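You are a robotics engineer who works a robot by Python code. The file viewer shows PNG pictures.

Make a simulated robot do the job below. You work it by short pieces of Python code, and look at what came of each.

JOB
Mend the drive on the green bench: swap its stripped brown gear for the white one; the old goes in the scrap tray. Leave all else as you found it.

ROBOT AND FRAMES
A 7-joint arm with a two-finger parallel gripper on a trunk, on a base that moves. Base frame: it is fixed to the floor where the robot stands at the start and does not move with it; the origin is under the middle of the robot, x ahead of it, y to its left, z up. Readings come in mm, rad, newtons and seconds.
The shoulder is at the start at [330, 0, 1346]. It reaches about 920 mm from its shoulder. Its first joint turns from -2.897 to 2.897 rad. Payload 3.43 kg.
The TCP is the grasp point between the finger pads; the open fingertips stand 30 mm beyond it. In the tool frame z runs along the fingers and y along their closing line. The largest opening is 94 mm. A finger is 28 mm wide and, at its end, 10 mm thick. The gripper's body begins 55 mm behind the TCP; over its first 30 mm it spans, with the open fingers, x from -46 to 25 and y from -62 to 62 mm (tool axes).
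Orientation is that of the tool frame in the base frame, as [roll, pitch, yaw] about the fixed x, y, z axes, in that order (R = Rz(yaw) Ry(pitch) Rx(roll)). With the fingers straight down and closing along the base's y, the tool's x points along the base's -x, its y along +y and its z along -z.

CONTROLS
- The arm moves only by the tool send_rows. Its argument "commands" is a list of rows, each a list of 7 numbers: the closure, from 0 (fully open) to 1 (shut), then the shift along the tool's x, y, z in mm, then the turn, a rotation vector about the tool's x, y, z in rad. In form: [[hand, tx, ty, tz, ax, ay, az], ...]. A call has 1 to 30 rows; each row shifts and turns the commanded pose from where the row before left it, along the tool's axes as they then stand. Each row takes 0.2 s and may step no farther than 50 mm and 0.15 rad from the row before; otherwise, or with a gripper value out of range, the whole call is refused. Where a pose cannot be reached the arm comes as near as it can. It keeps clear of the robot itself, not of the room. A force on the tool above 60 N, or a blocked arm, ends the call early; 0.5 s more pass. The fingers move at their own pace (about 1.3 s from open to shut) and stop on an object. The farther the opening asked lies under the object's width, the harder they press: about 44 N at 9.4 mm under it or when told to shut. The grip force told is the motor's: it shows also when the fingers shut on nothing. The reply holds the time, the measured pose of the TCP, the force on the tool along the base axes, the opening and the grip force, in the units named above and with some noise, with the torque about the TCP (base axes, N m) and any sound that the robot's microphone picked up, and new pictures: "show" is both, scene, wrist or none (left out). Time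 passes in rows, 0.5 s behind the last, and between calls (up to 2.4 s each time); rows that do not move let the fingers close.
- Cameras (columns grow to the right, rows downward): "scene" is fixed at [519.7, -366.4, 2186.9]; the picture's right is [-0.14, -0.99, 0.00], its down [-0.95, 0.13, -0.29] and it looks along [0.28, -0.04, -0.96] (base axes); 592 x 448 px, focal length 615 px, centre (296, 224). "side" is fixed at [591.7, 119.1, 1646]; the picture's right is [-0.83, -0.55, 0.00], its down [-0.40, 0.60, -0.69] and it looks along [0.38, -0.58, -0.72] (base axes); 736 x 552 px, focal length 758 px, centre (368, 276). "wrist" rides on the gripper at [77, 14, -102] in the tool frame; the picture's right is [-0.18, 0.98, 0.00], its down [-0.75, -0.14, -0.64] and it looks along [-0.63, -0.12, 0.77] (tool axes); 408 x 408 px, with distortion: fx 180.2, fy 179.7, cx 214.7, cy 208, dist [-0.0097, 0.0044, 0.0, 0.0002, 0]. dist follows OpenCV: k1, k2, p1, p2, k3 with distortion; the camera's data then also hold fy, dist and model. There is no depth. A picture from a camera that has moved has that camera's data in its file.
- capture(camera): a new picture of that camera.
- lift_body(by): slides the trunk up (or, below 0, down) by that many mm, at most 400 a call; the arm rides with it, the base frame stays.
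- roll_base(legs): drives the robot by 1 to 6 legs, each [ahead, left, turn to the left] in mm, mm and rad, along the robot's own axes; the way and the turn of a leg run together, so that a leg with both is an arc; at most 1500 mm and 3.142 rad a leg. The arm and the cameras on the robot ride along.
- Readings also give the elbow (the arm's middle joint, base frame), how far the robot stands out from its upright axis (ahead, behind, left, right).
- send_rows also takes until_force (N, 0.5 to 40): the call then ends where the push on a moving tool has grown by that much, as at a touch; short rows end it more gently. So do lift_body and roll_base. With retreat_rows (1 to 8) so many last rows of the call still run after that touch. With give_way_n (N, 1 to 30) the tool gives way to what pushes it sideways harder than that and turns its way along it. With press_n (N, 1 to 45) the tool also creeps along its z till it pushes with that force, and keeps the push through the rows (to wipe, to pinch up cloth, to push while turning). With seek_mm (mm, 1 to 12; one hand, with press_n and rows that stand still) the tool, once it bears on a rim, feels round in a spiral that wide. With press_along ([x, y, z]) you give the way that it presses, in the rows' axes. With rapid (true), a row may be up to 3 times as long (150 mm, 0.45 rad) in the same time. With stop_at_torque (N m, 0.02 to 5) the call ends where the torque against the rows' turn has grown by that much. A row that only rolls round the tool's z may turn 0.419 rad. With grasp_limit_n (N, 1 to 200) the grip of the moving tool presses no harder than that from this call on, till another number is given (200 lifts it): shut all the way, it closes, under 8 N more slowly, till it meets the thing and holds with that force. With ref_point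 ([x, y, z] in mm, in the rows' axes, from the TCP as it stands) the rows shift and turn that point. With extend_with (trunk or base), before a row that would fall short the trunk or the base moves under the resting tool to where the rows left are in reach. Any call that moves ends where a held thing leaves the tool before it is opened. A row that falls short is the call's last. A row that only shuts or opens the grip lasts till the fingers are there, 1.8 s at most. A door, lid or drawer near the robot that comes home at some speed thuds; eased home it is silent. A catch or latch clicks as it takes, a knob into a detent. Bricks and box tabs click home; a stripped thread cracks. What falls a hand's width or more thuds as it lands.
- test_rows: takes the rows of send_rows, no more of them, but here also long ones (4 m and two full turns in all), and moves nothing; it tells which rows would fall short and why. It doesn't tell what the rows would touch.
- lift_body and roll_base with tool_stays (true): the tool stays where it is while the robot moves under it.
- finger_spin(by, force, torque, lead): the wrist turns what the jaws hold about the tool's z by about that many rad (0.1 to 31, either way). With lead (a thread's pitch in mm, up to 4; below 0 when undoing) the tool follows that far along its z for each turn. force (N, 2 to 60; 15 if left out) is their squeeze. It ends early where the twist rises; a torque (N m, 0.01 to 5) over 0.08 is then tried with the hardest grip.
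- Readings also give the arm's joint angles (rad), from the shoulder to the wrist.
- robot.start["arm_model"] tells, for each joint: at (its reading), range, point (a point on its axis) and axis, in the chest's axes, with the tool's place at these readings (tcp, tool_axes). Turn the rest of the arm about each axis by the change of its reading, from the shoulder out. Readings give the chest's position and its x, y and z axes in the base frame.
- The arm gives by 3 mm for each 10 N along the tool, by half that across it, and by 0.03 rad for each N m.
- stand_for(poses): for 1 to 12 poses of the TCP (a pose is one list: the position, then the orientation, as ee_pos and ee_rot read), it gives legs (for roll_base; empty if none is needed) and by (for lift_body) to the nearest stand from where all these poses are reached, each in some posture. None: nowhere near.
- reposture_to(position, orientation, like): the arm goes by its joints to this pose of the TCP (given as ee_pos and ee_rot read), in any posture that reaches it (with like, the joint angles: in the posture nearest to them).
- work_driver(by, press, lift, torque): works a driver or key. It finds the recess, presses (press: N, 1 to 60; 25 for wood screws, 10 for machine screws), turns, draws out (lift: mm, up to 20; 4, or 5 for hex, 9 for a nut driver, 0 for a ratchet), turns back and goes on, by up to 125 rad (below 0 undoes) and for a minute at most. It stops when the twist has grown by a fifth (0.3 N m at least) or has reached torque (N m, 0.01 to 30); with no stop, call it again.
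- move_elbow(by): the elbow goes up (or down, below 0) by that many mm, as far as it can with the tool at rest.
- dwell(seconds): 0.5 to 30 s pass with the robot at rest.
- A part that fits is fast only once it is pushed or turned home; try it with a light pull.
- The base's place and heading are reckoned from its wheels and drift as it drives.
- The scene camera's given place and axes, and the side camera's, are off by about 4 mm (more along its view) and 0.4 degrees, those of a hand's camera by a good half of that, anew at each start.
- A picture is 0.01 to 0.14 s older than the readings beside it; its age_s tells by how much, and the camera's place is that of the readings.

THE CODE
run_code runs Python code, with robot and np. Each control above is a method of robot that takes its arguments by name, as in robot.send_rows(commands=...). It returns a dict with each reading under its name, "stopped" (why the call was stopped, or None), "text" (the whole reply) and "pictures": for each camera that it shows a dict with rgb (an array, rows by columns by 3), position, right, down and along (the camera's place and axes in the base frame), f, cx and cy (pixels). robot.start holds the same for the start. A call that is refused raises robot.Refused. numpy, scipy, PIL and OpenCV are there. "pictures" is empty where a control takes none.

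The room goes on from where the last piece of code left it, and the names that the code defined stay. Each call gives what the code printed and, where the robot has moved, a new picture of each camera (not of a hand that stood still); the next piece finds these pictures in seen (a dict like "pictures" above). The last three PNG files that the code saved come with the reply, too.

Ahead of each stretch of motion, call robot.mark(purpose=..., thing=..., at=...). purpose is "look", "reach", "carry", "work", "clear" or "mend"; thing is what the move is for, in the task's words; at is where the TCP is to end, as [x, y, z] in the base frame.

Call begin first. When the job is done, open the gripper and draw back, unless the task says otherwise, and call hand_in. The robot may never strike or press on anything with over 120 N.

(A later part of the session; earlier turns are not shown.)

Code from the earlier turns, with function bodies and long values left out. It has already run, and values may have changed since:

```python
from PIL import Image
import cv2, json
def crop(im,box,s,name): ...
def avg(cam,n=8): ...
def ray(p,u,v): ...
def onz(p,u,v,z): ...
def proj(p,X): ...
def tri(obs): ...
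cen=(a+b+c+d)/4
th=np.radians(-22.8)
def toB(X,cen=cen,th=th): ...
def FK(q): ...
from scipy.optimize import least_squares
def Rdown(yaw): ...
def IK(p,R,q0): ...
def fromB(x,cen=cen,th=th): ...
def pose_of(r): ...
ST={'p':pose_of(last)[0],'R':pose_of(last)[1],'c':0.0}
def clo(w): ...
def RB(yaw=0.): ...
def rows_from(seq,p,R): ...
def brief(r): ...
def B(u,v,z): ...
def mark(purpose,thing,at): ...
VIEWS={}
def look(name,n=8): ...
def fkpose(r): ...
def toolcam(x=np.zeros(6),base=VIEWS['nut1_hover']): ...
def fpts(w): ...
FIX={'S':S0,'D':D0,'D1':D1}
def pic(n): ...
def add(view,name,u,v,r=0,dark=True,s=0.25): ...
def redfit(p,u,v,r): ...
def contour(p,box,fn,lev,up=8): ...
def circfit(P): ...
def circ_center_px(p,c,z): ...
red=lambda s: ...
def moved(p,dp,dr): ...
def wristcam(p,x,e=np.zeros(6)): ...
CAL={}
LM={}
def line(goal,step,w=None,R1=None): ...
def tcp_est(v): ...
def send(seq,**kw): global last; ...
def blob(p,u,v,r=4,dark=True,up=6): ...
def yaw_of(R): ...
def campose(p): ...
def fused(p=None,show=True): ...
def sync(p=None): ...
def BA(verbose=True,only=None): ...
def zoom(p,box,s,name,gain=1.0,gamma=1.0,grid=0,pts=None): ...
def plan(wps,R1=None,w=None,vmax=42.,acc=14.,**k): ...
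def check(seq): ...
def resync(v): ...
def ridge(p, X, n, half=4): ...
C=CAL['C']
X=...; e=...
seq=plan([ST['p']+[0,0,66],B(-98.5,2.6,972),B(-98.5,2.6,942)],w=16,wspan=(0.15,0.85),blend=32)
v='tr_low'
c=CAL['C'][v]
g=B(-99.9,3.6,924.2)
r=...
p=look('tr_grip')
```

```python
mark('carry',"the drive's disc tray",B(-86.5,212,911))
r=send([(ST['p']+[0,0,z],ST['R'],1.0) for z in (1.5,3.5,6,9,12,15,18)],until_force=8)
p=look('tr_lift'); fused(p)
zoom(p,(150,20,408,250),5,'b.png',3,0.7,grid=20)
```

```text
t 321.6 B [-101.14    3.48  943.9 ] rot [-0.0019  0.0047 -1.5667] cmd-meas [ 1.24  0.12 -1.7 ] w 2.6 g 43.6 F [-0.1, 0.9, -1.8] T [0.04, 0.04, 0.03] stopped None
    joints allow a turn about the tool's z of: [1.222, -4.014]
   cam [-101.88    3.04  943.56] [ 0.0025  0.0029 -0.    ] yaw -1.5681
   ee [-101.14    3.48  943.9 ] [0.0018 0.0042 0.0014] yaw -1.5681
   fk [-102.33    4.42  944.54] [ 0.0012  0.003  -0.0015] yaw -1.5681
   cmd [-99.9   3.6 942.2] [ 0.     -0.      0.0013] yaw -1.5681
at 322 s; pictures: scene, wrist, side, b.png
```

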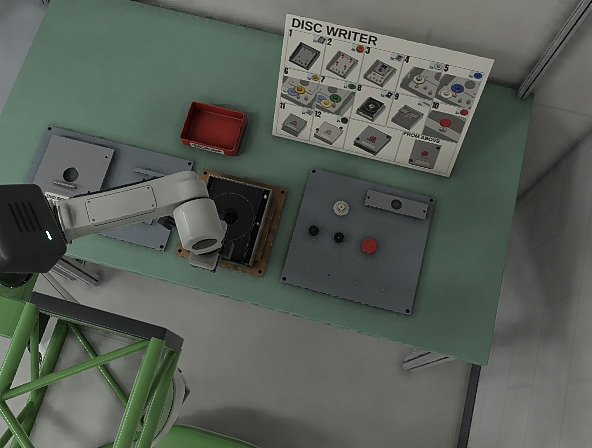

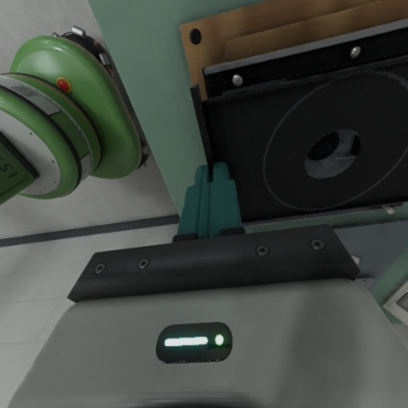

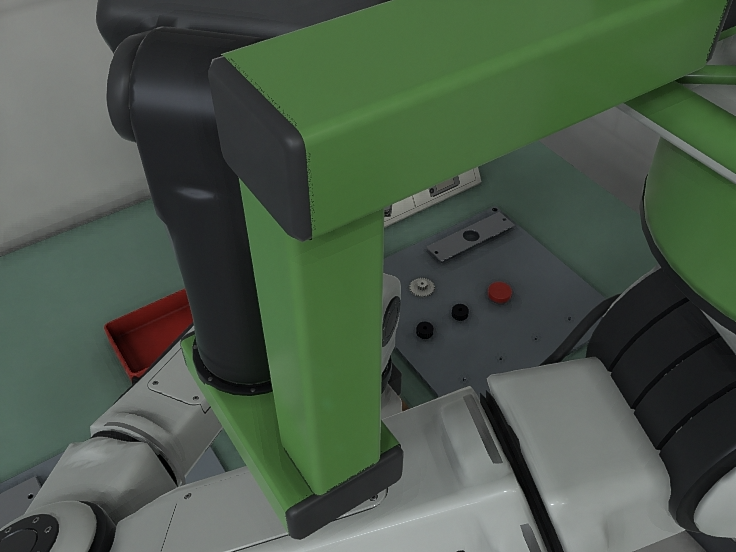

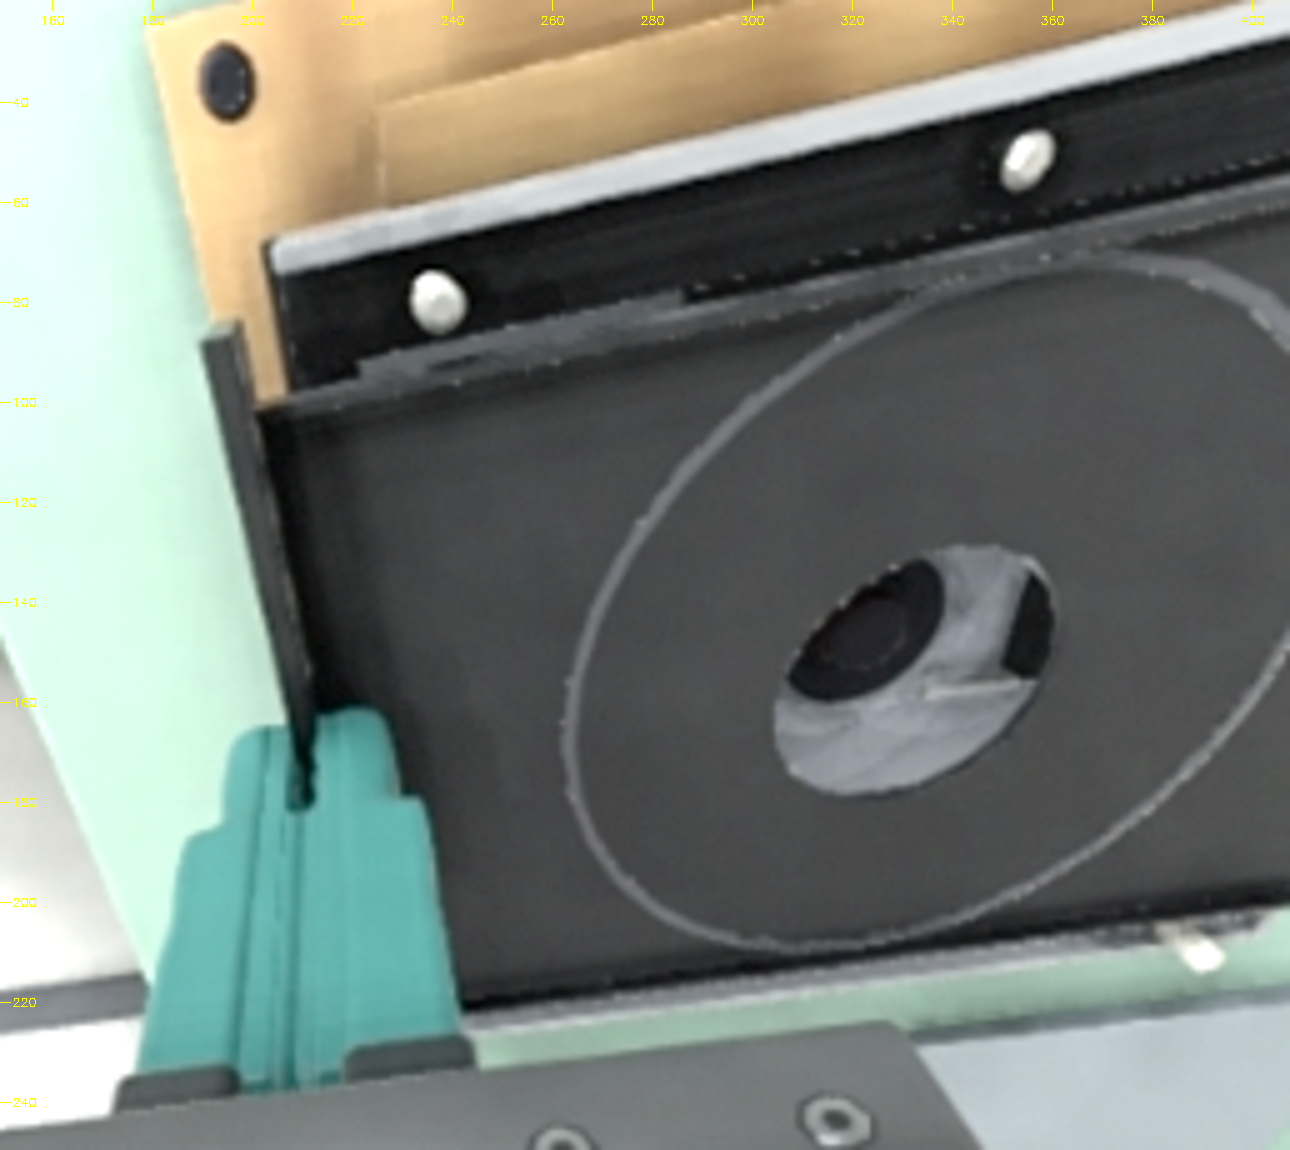

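```python
TR=(-85.5,212)
seq=plan([ST['p']+[0,0,38],B(*TR,980),B(*TR,922)],blend=28,vmax=32,acc=9)
check(seq); r=send(seq)
p=look('tr_over')
r=send(line(ST['p']+[0,0,-18],1.4),until_force=2.0); print(toB(r['elbow']))
p=look('tr_down'); P,R=fused(p); TR_REST=toB(P)
zoom(p,(0,0,408,260),3.3,'b.png',1.8,0.8,grid=20,pts=proj(wristcam(p,CAL['w']),[LM[k] for k in LM])-.5)
S3=avg('scene',12); zoom(S3,(175,165,285,280),10,'a.png',2.0,0.8,grid=10)
```

```text
13 every row is in reach
t 324.6 B [-87.51 211.84 924.2 ] rot [ 0.0002 -0.0006 -1.5687] cmd-meas [ 2.01  0.16 -2.2 ] w 2.6 g 44.3 F [-0.1, 0.7, -1.5] T [0.03, 0.0, 0.01] stopped None
    joints allow a turn about the tool's z of: [1.222, -4.887]
t 327.4 B [-86.02 213.45 911.4 ] rot [ 0.0002 -0.0006 -1.5687] cmd-meas [ 0.52 -1.45  0.  ] w 2.6 g 44.6 F [0.2, 0.3, -1.0] T [0.01, 0.01, 0.04] stopped stopped in row 11: the force on the tool changed by as much as was asked; the commanded pose now lies on the row's line, as far along as the tool got
    joints allow a turn about the tool's z of: [1.396, -4.887]
    stopped in row 11: the force on the tool changed by as much as was asked; the commanded pose now lies on the row's line, as far along as the tool got
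[-364.86388718  325.3338113  1252.5       ]
   cam [-86.76 212.21 909.97] [-0.0007  0.0007 -0.    ] yaw -1.57
   ee [-86.02 213.45 911.4 ] [-0.0002 -0.0005  0.0013] yaw -1.57
   fk [-86.92 211.35 911.63] [-0.0002  0.0002  0.0005] yaw -1.57
   cmd [-85.5 212.  911.4] [ 0.     -0.      0.0032] yaw -1.57
at 327 s; pictures: scene, wrist, side, b.png, a.png
```

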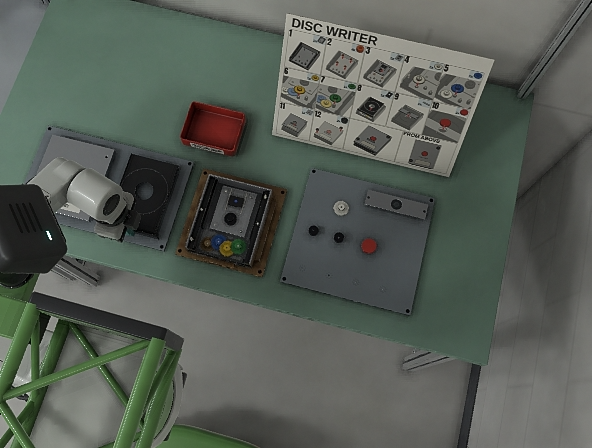

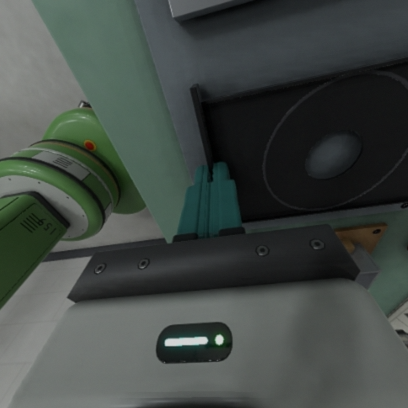

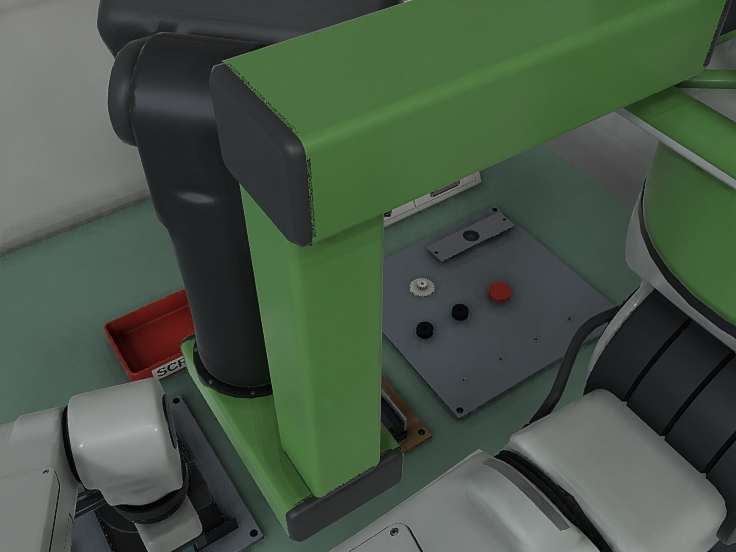

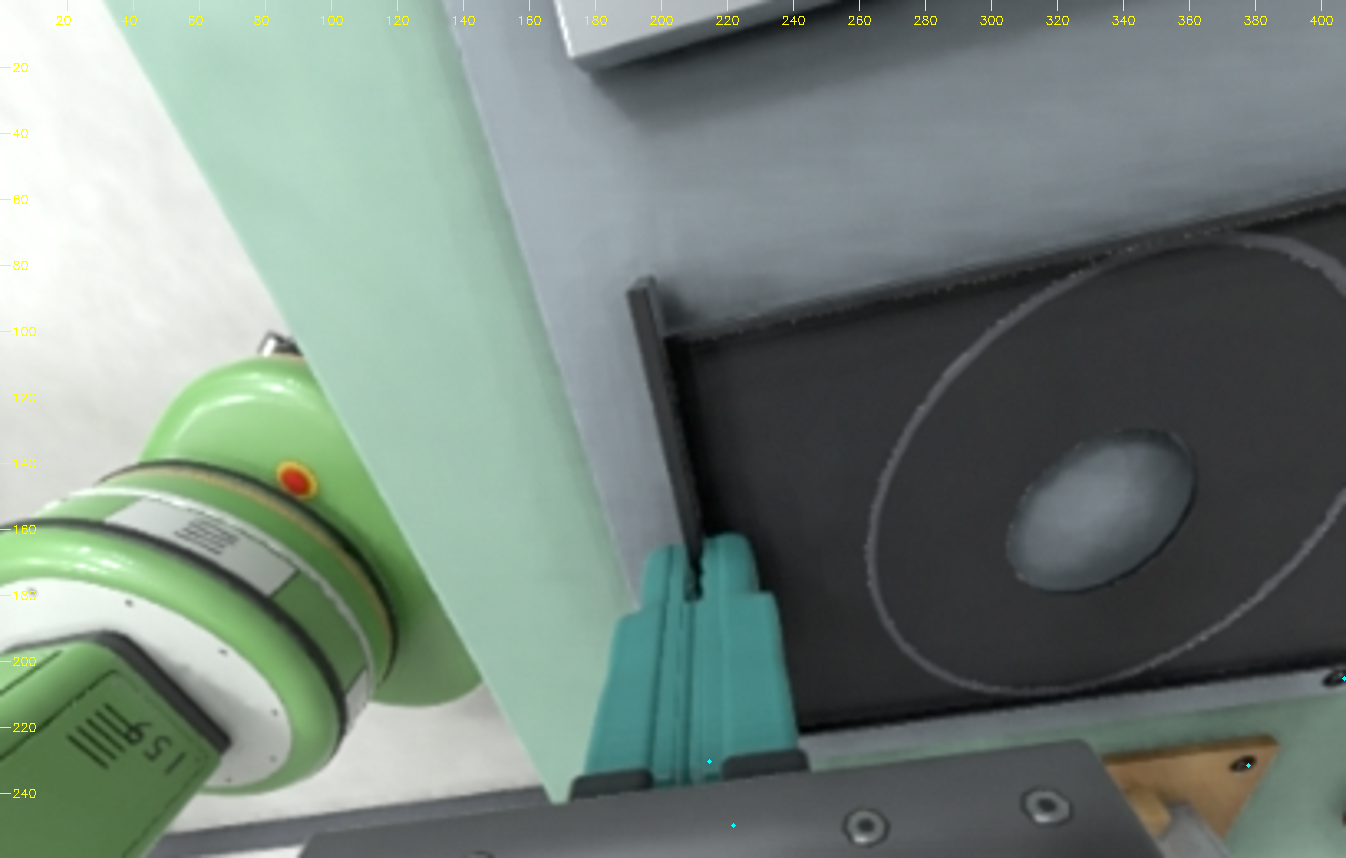

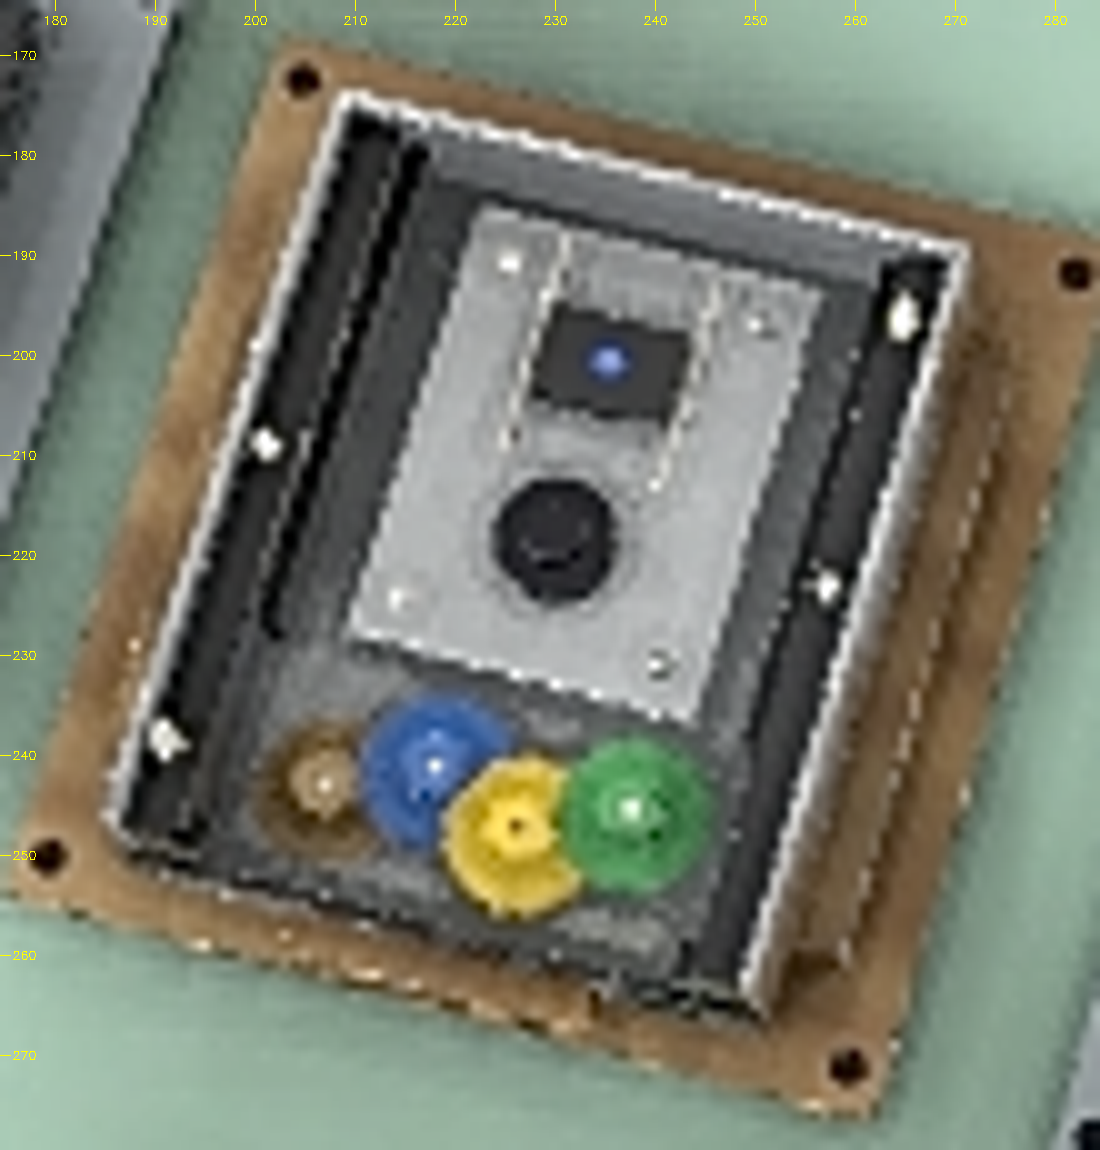

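```python
FIX['S3']=S3
c=CAL['C']['S']
for k,(u,w),z in(('brown',(207,242.8),879),('blue',(218,241),882),('yellow',(226.1,247),885),('green',(237.6,245.3),888)):
    print(k,toB(onz(c,u+.5,w+.5,z)).round(1))
gp=toB(onz(c,238.1,245.8,888))
mark('clear',"the drive's disc tray",ST['p']+[0,0,40])
r=send([(ST['p'],ST['R'],clo(12))])
p=look('tr_released')
mark('reach',"green gear",B(gp[0],gp[1],912))
seq=plan([ST['p']+[0,0,58],B(gp[0]+1,gp[1],968),B(gp[0]+1,gp[1],940)],w=25,wspan=(0.15,0.85),blend=30)
check(seq); r=send(seq)
p=look('green_hover',12); fused(p)
zoom(p,(60,0,408,260),3.8,'b.png',2.2,0.8,grid=20,pts=proj(wristcam(p,CAL['w']),[LM[k] for k in LM])-.5)
zoom(p,(150,50,270,210),7,'a.png',2.2,0.8,grid=10)
```

```text
brown [-69.4  38.2 879. ]
blue [-59.9  15.5 882. ]
yellow [-69.   -6.1 885. ]
green [-59.5 -29.7 888. ]
t 328.1 B [-87.54 212.16 910.6 ] rot [ 0.0002 -0.0006 -1.5687] cmd-meas [ 2.04 -0.16  0.8 ] w 11.8 g 0.0 F [-1.0, 0.4, 0.6] T [0.04, -0.02, -0.02] stopped None
    mean force: [-0.1, 0.31, 0.0]
    joints allow a turn about the tool's z of: [1.396, -4.887]
11 every row is in reach
t 330.8 B [-59.48 -30.32 938.7 ] rot [ 0.0033  0.0007 -1.5667] cmd-meas [0.99 0.6  1.3 ] w 24.8 g 0.0 F [-0.5, 0.2, -0.4] T [0.01, -0.01, -0.01] stopped None
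    joints allow a turn about the tool's z of: [1.745, -4.014]
   cam [-58.64 -30.52 938.81] [ 0.0023 -0.001   0.    ] yaw -1.5687
   ee [-59.48 -30.32 938.7 ] [ 0.0025 -0.0017  0.002 ] yaw -1.5687
   fk [-59.57 -31.2  940.19] [ 0.0022 -0.0011  0.001 ] yaw -1.5687
   cmd [-58.49 -29.71 940.  ] [ 0.     -0.      0.0019] yaw -1.5687
at 331 s; pictures: scene, wrist, side, b.png, a.png
```

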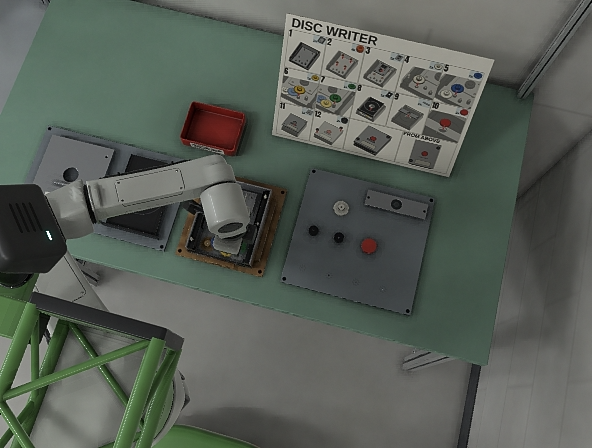

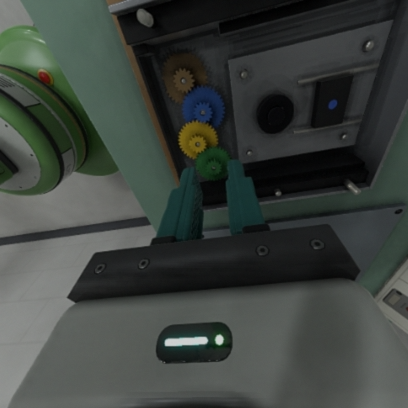

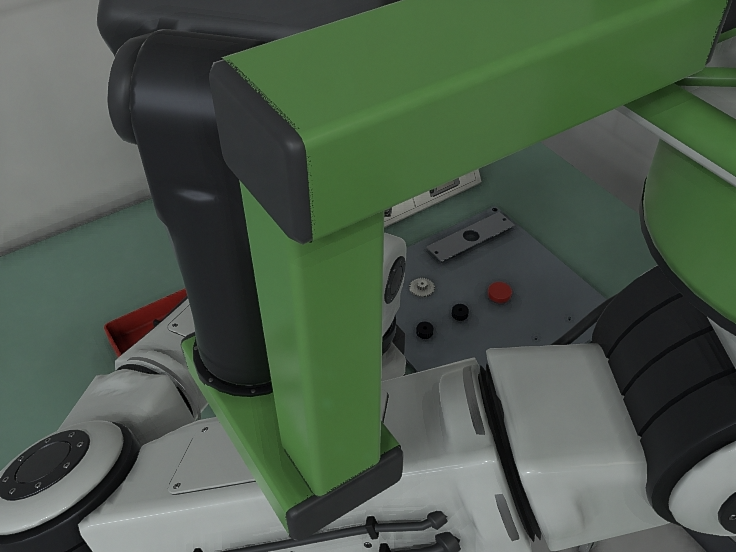

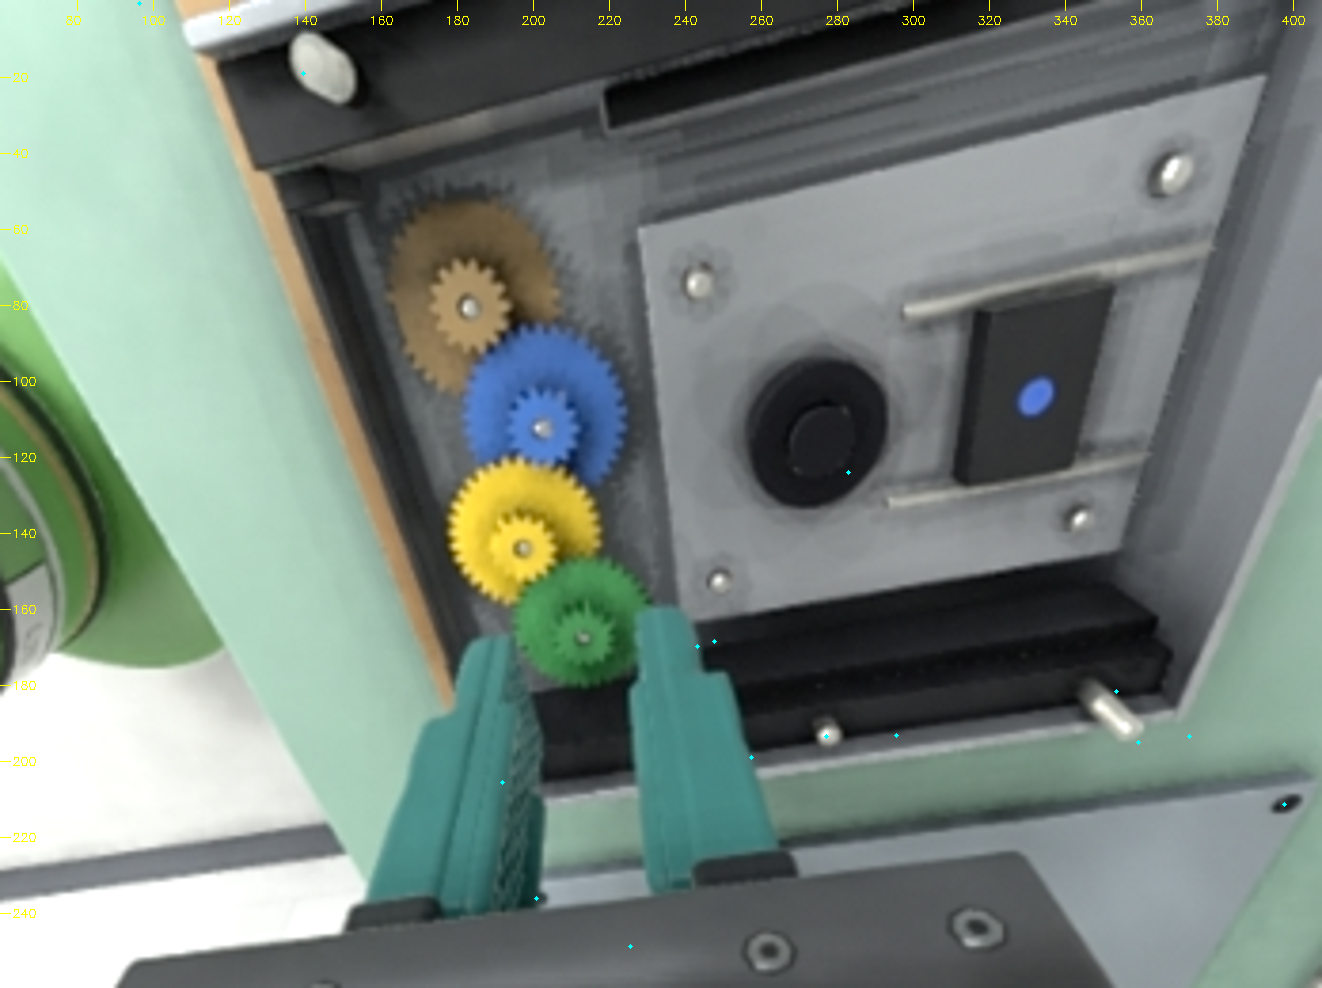

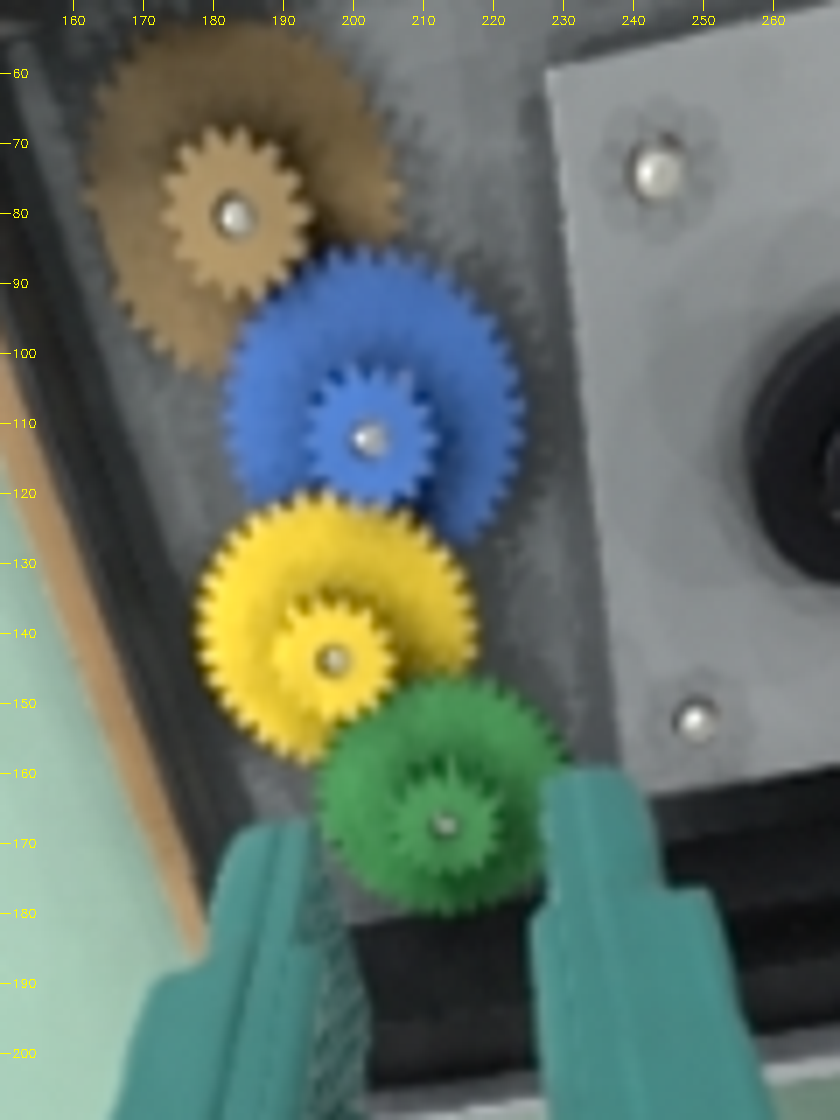

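```python
v='green_hover'; p=VIEWS[v]
add(v,'Rfl',398,211,4); add(v,'bpR',277.7,192.8,s=.6)
for k,(a,b),(c_,d) in(('p1',(183.2,80.6),(207,242.8)),('p2',(202.5,112.2),(218,241)),('p3',(197.2,143.8),(226.1,247)),('p4',(213.3,167.4),(237.6,245.3))):
    add(v,k,a,b,s=.3); add('S3',k,c_,d,s=.35)
for k,(a,b),(c_,d) in(('mNL',(227.5,59.3),(209.2,227.8)),('mFL',(392.5,19.5),(222.5,184.8)),('mFR',(354,144.7),(256.7,193.3))):
    add(v,k,a,b,s=.5); add('S3',k,c_,d,s=.5)
for k,(a,b),(c_,d) in(('m1',(243.7,74.3),(214.3,224)),('m2',(248.9,152.4),(240.3,230.8)),('m3',(368.5,45),(225.4,190.5)),('m4',(343.7,136),(250.3,196.8)),('lens',(332.3,104),(235.4,200.5))):
    add(v,k,a,b,s=.5); add('S3',k,c_,d,s=.5 if k!='lens' else .3)
BA(False,only=['p1','p2','p3','p4','mNL','mFL','mFR','m1','m2','m3','m4','lens'])
zoom(p,(155,45,230,135),13,'a.png',2.2,0.8,grid=5)
zoom(p,(170,112,240,188),14,'b.png',2.2,0.8,grid=5)
zoom(p,(110,0,260,230),5,'c.png',5,0.8,grid=10)
```

```text
wrist [0.3058, 1.1444, -0.4402, 0.0015, 0.0004, 0.0018] sd [0.2928, 0.2159, 0.3929, 0.0009, 0.0014, 0.0013] pad 1.09 zmat 867.44 0.42 cost 41.1
  lens [ 38.07   4.31 887.37] [0.71 0.65 1.67]
  m1 [-25.62  34.31 884.32] [0.62 0.59 3.9 ]
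  m2 [-25.29 -25.05 881.54] [0.52 0.91 2.07]
  m3 [ 57.47  34.49 880.23] [1.58 0.89 2.94]
  m4 [ 56.1  -24.72 882.22] [0.84 1.1  1.89]
  mFL [ 68.65  44.29 878.84] [1.78 0.82 2.91]
  mFR [ 68.86 -35.75 879.74] [0.84 1.12 1.75]
  mNL [-35.26  44.4  876.86] [0.58 0.48 4.28]
  p1 [-69.38  38.32 878.51] [0.46 0.44 2.04]
  p2 [-59.78  15.49 881.5 ] [0.45 0.46 1.84]
  p3 [-69.27  -6.67 887.08] [0.5  0.5  1.48]
  p4 [-59.6  -30.08 889.27] [0.48 0.58 1.31]
  resid ('w1', 'nutF') [1.59 0.86]
at 331 s; pictures: a.png, b.png, c.png
```

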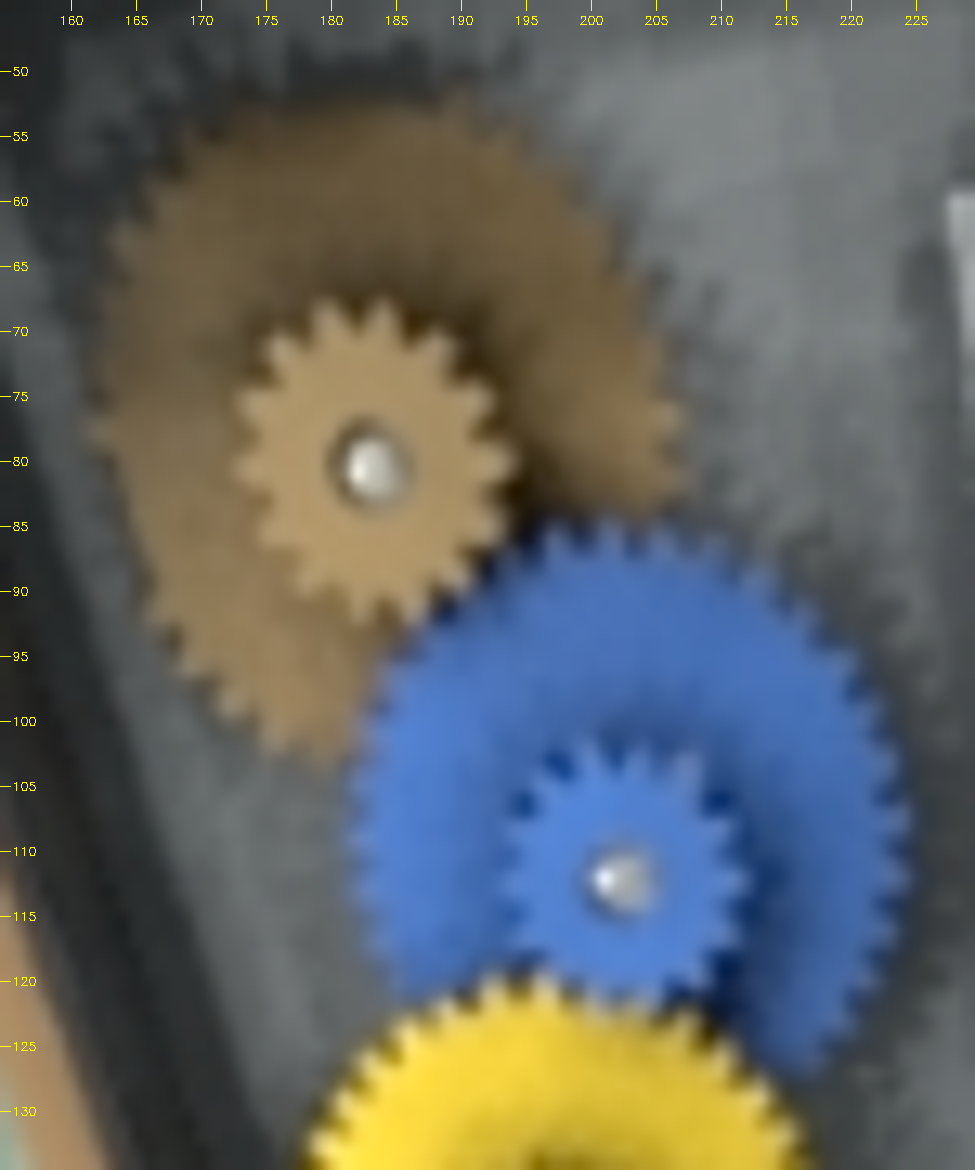

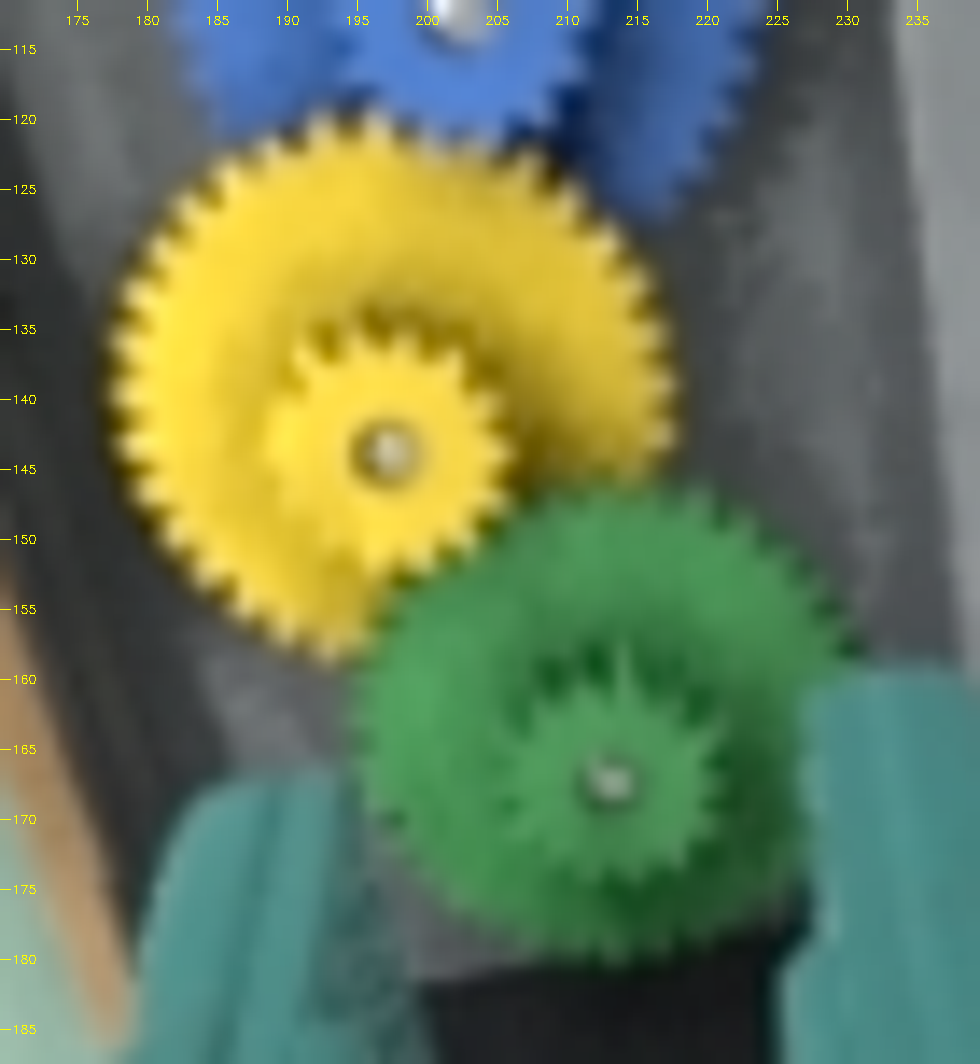

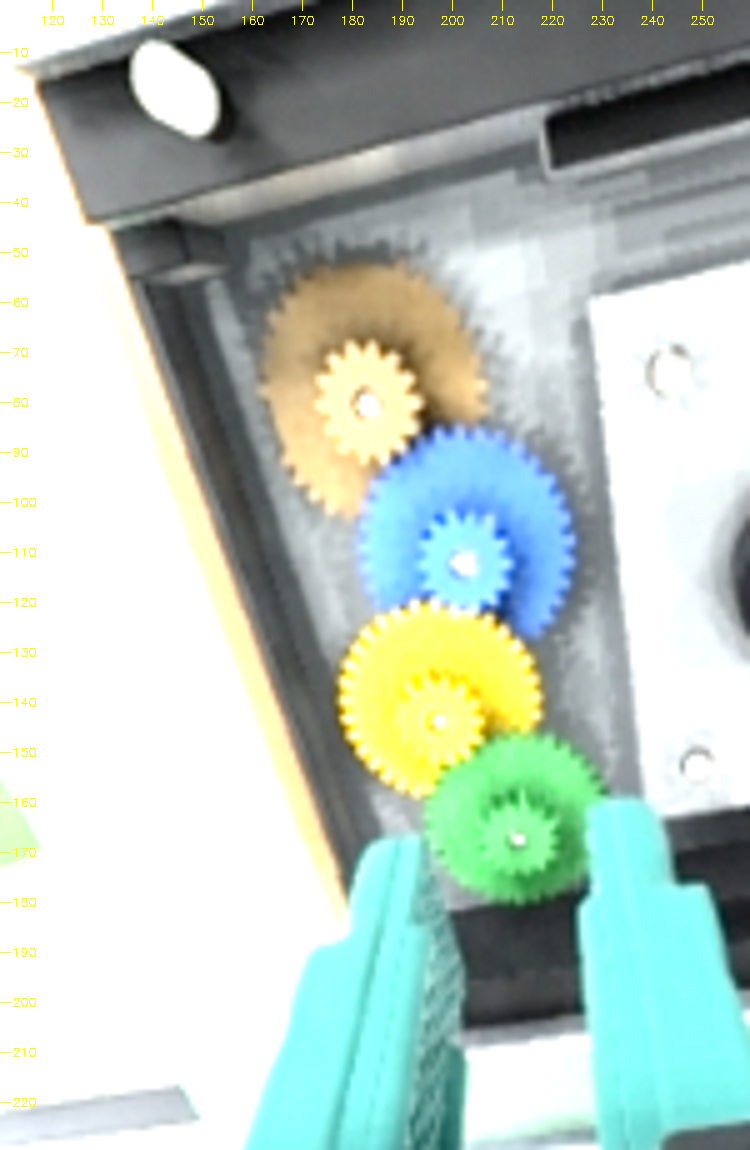

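```python
def ortho(c,ur,vr,z,s,name=None,gain=2.0,gamma=0.8,pts=None,grid=10,circ=None):
    """top view on the plane z; up = +u, left = +v"""
    us=np.arange(ur[1],ur[0],-1/s); vs=np.arange(vr[1],vr[0],-1/s)
    U,V=np.meshgrid(us,vs,indexing='ij')
    X=np.stack([cen[0]+U*np.cos(th)-V*np.sin(th),cen[1]+U*np.sin(th)+V*np.cos(th),np.full(U.shape,z)],-1).reshape(-1,3)
    uv=(proj(c,X)-.5).reshape(U.shape+(2,)).astype(np.float32)
    im=cv2.remap(c['rgb'].astype(np.float32),uv[...,0],uv[...,1],cv2.INTER_CUBIC)
    if name:
        a=np.clip(255*(np.clip(im*gain,0,255)/255.)**gamma,0,255).astype(np.uint8).copy()
        for u in range(int(np.ceil(ur[0]/grid))*grid,int(ur[1])+1,grid):
            y=int((ur[1]-u)*s); cv2.line(a,(0,y),(12,y),(255,255,0),1); cv2.putText(a,str(u),(14,y+4),0,0.45,(255,255,0),1)
        for w in range(int(np.ceil(vr[0]/grid))*grid,int(vr[1])+1,grid):
            x=int((vr[1]-w)*s); cv2.line(a,(x,0),(x,12),(255,255,0),1); cv2.putText(a,str(w),(x-10,26),0,0.45,(255,255,0),1)
        for q in (pts if pts is not None else []): cv2.circle(a,(int(round((vr[1]-q[1])*s)),int(round((ur[1]-q[0])*s))),2,(255,0,255),-1)
        for q in (circ if circ is not None else []): cv2.circle(a,(int(round((vr[1]-q[1])*s*16)),int(round((ur[1]-q[0])*s*16))),int(q[2]*s*16),(255,0,255),1,cv2.LINE_AA,4)
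        Image.fromarray(a).save(name)
    return im
c=CAL['C']['green_hover']
ortho(c,(-105,-30),(-70,75),889,9,'a.png',4.5,0.8,circ=[(-59.6,-30.1,8.2)],grid=5)
ortho(c,(-105,-30),(-70,75),868,9,'b.png',4.5,0.8,grid=5)
ortho(c,(-95,-35),(-10,62),878.5,16,'c.png',2.2,0.8,circ=[(-69.4,38.3,8.2),(-69.4,38.3,2)],grid=5)
```

```text
at 331 s; pictures: a.png, b.png, c.png
```

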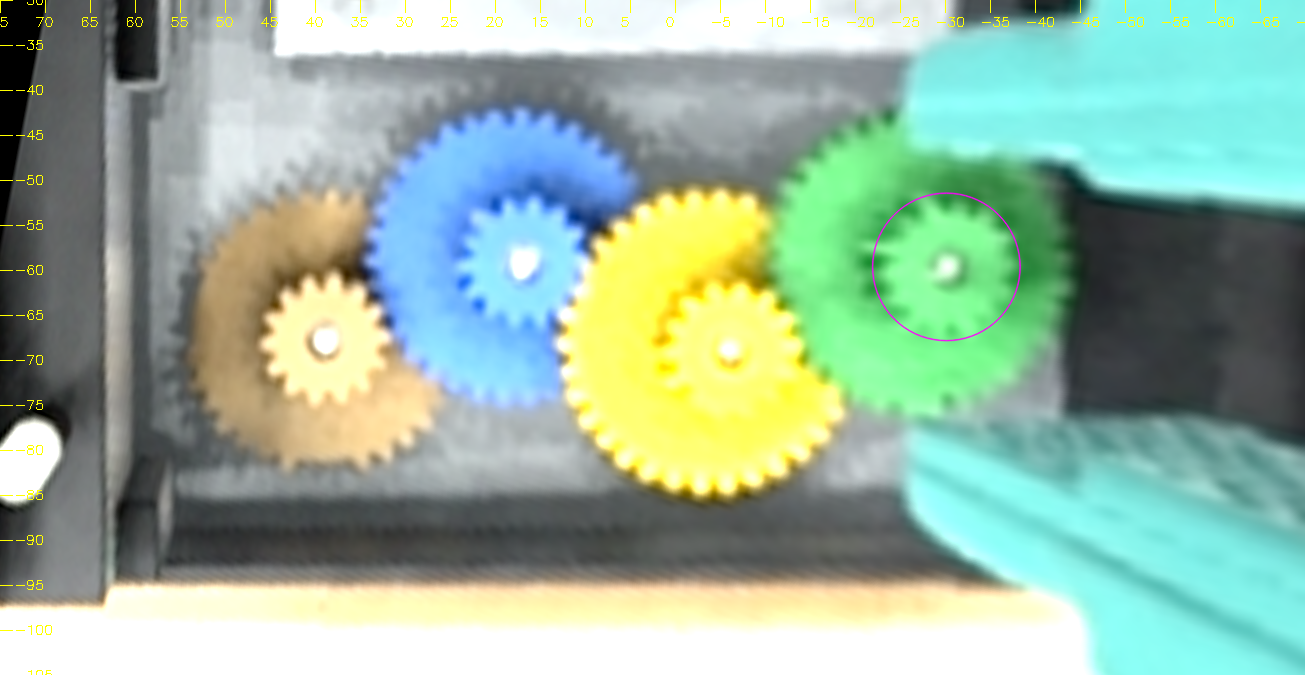

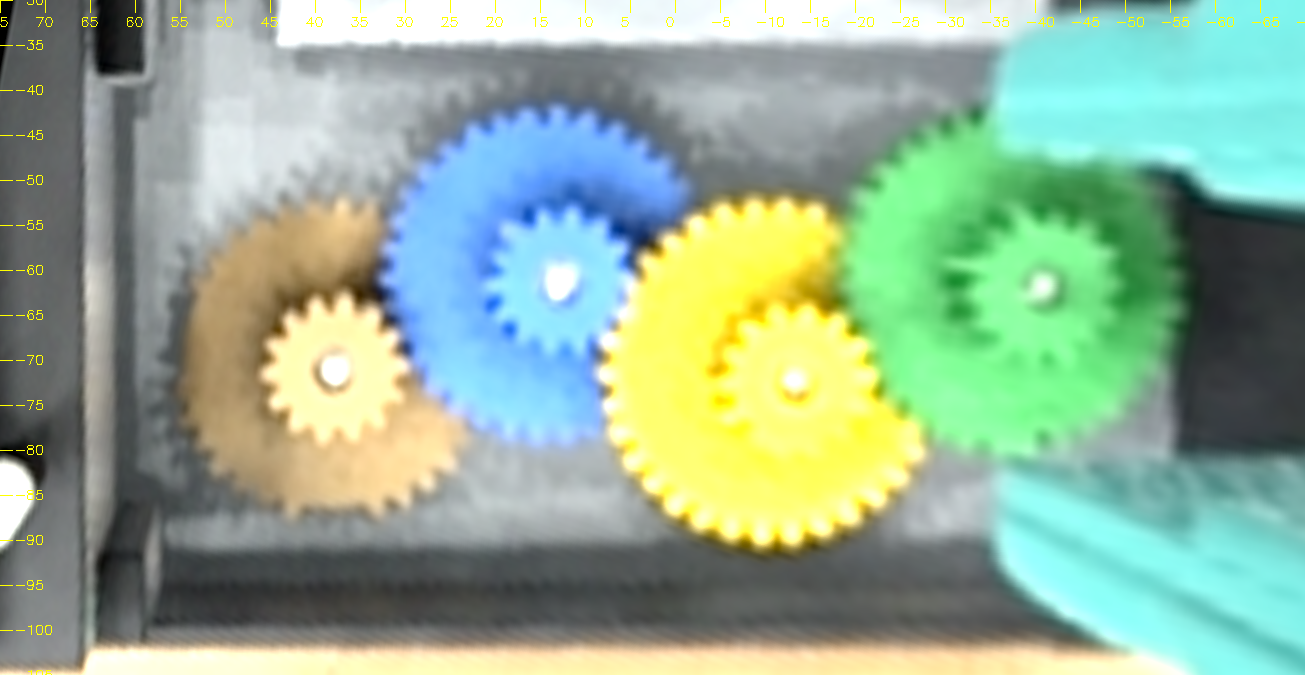

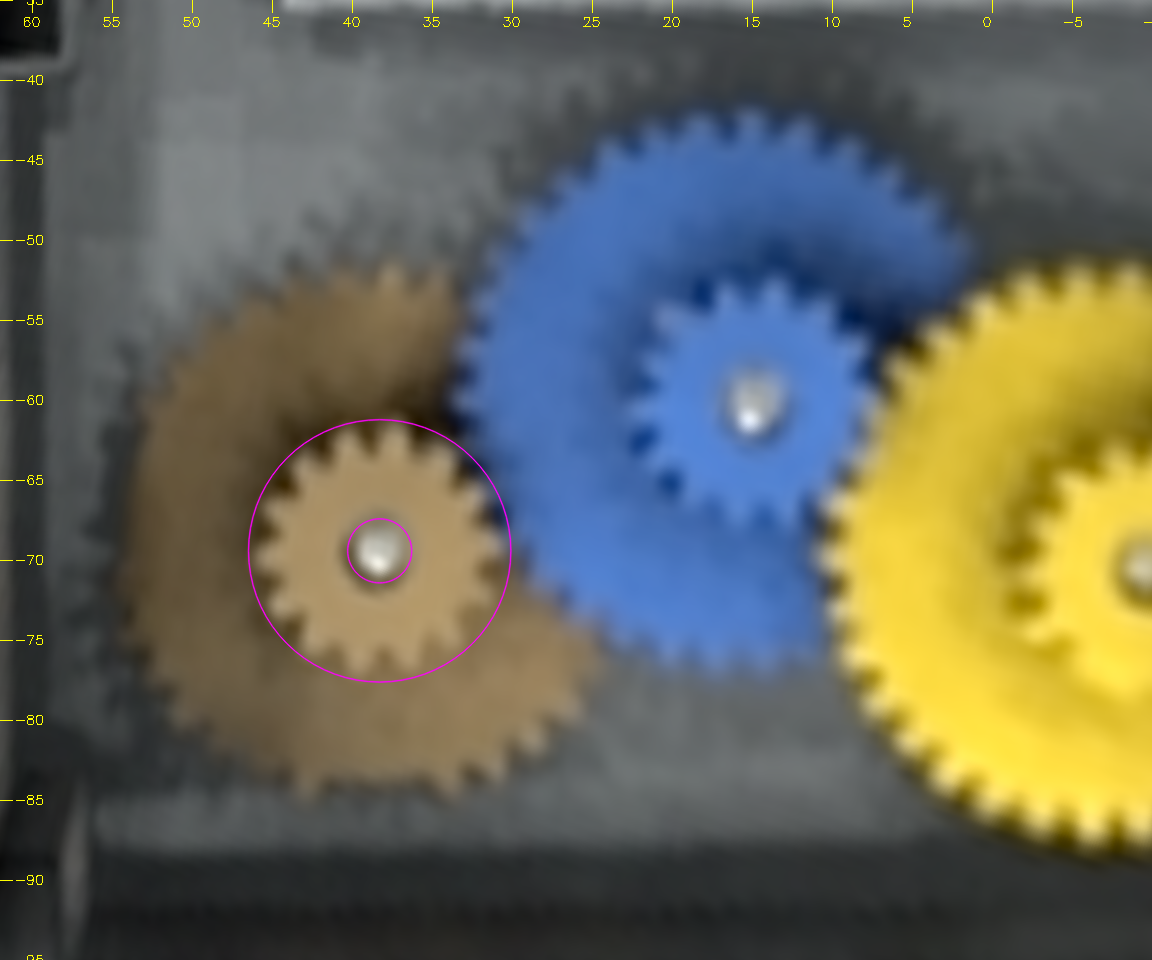

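```python
def pnp(v,obs,prior=(.7,.0015)):
    """camera pose of view v from known landmarks; obs: list of (X,u,v,sigma)"""
    p=VIEWS[v]
    def f(e):
        c=wristcam(p,CAL['w'],e); return np.r_[np.concatenate([(proj(c,X)-(u+.5,w+.5))/s for X,u,w,s in obs]),e[:3]/prior[0],e[3:]/prior[1]]
    s=least_squares(f,np.zeros(6),loss='soft_l1',f_scale=2); CAL['C'][v]=wristcam(p,CAL['w'],s.x)
    print('pnp',v,s.x.round(4).tolist(),'max res px',np.round(max(np.abs(proj(CAL['C'][v],X)-(u+.5,w+.5)).max() for X,u,w,s_ in obs),2))
def bright(p,u,v,r=2.5,up=8):
    g=p['rgb'].min(2); R=int(r+3); x0,y0=int(round(u)),int(round(v))
    sub=cv2.resize(g[y0-R:y0+R+1,x0-R:x0+R+1].astype(np.float32),None,fx=up,fy=up,interpolation=cv2.INTER_CUBIC)
    yy,xx=np.mgrid[:sub.shape[0],:sub.shape[1]]; xx=(xx+.5)/up-.5+x0-R; yy=(yy+.5)/up-.5+y0-R
    for it in range(4):
        d=np.hypot(xx-u,yy-v); hi=np.percentile(sub[d<r],85); bg=np.median(sub[(d>r+.5)&(d<r+1.5)])
        w=np.clip((sub-bg-0.25*(hi-bg))/(0.25*(hi-bg)),0,1)*(d<r+1); u,v=(w*xx).sum()/w.sum(),(w*yy).sum()/w.sum()
    return u,v
resync('green_hover')
G4=toB(LM['p4'])
r=send(plan([B(G4[0],G4[1]-1.5,923.5)],w=21,vmax=10,acc=6))
p=look('green_low',12); fused(p)
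c=wristcam(p,CAL['w'])
zoom(p,(60,0,408,260),3.8,'b.png',2.2,0.8,grid=20,pts=proj(c,[LM[k] for k in LM])-.5)
zoom(p,(170,125,245,205),13,'a.png',2.2,0.8,grid=5,pts=proj(c,[LM[k] for k in LM])-.5)
```

```text
resync by [-0.57 -0.86 -1.39]
t 332.1 B [-61.46 -31.04 924.9 ] rot [ 0.0008  0.001  -1.5667] cmd-meas [ 1.85 -0.54 -1.4 ] w 20.9 g 0.0 F [0.0, -0.6, 0.0] T [0.01, 0.01, -0.01] stopped None
    joints allow a turn about the tool's z of: [1.745, -4.014]
   cam [-60.08 -32.55 925.22] [ 0.0032 -0.0016  0.    ] yaw -1.5683
   ee [-61.46 -31.04 924.9 ] [0.0012 0.0002 0.0016] yaw -1.5683
   fk [-61.27 -31.33 926.57] [ 0.0024  0.0009 -0.0011] yaw -1.5683
   cmd [-59.6  -31.58 923.5 ] [ 0.     -0.      0.0015] yaw -1.5683
at 332 s; pictures: scene, wrist, side, b.png, a.png
```

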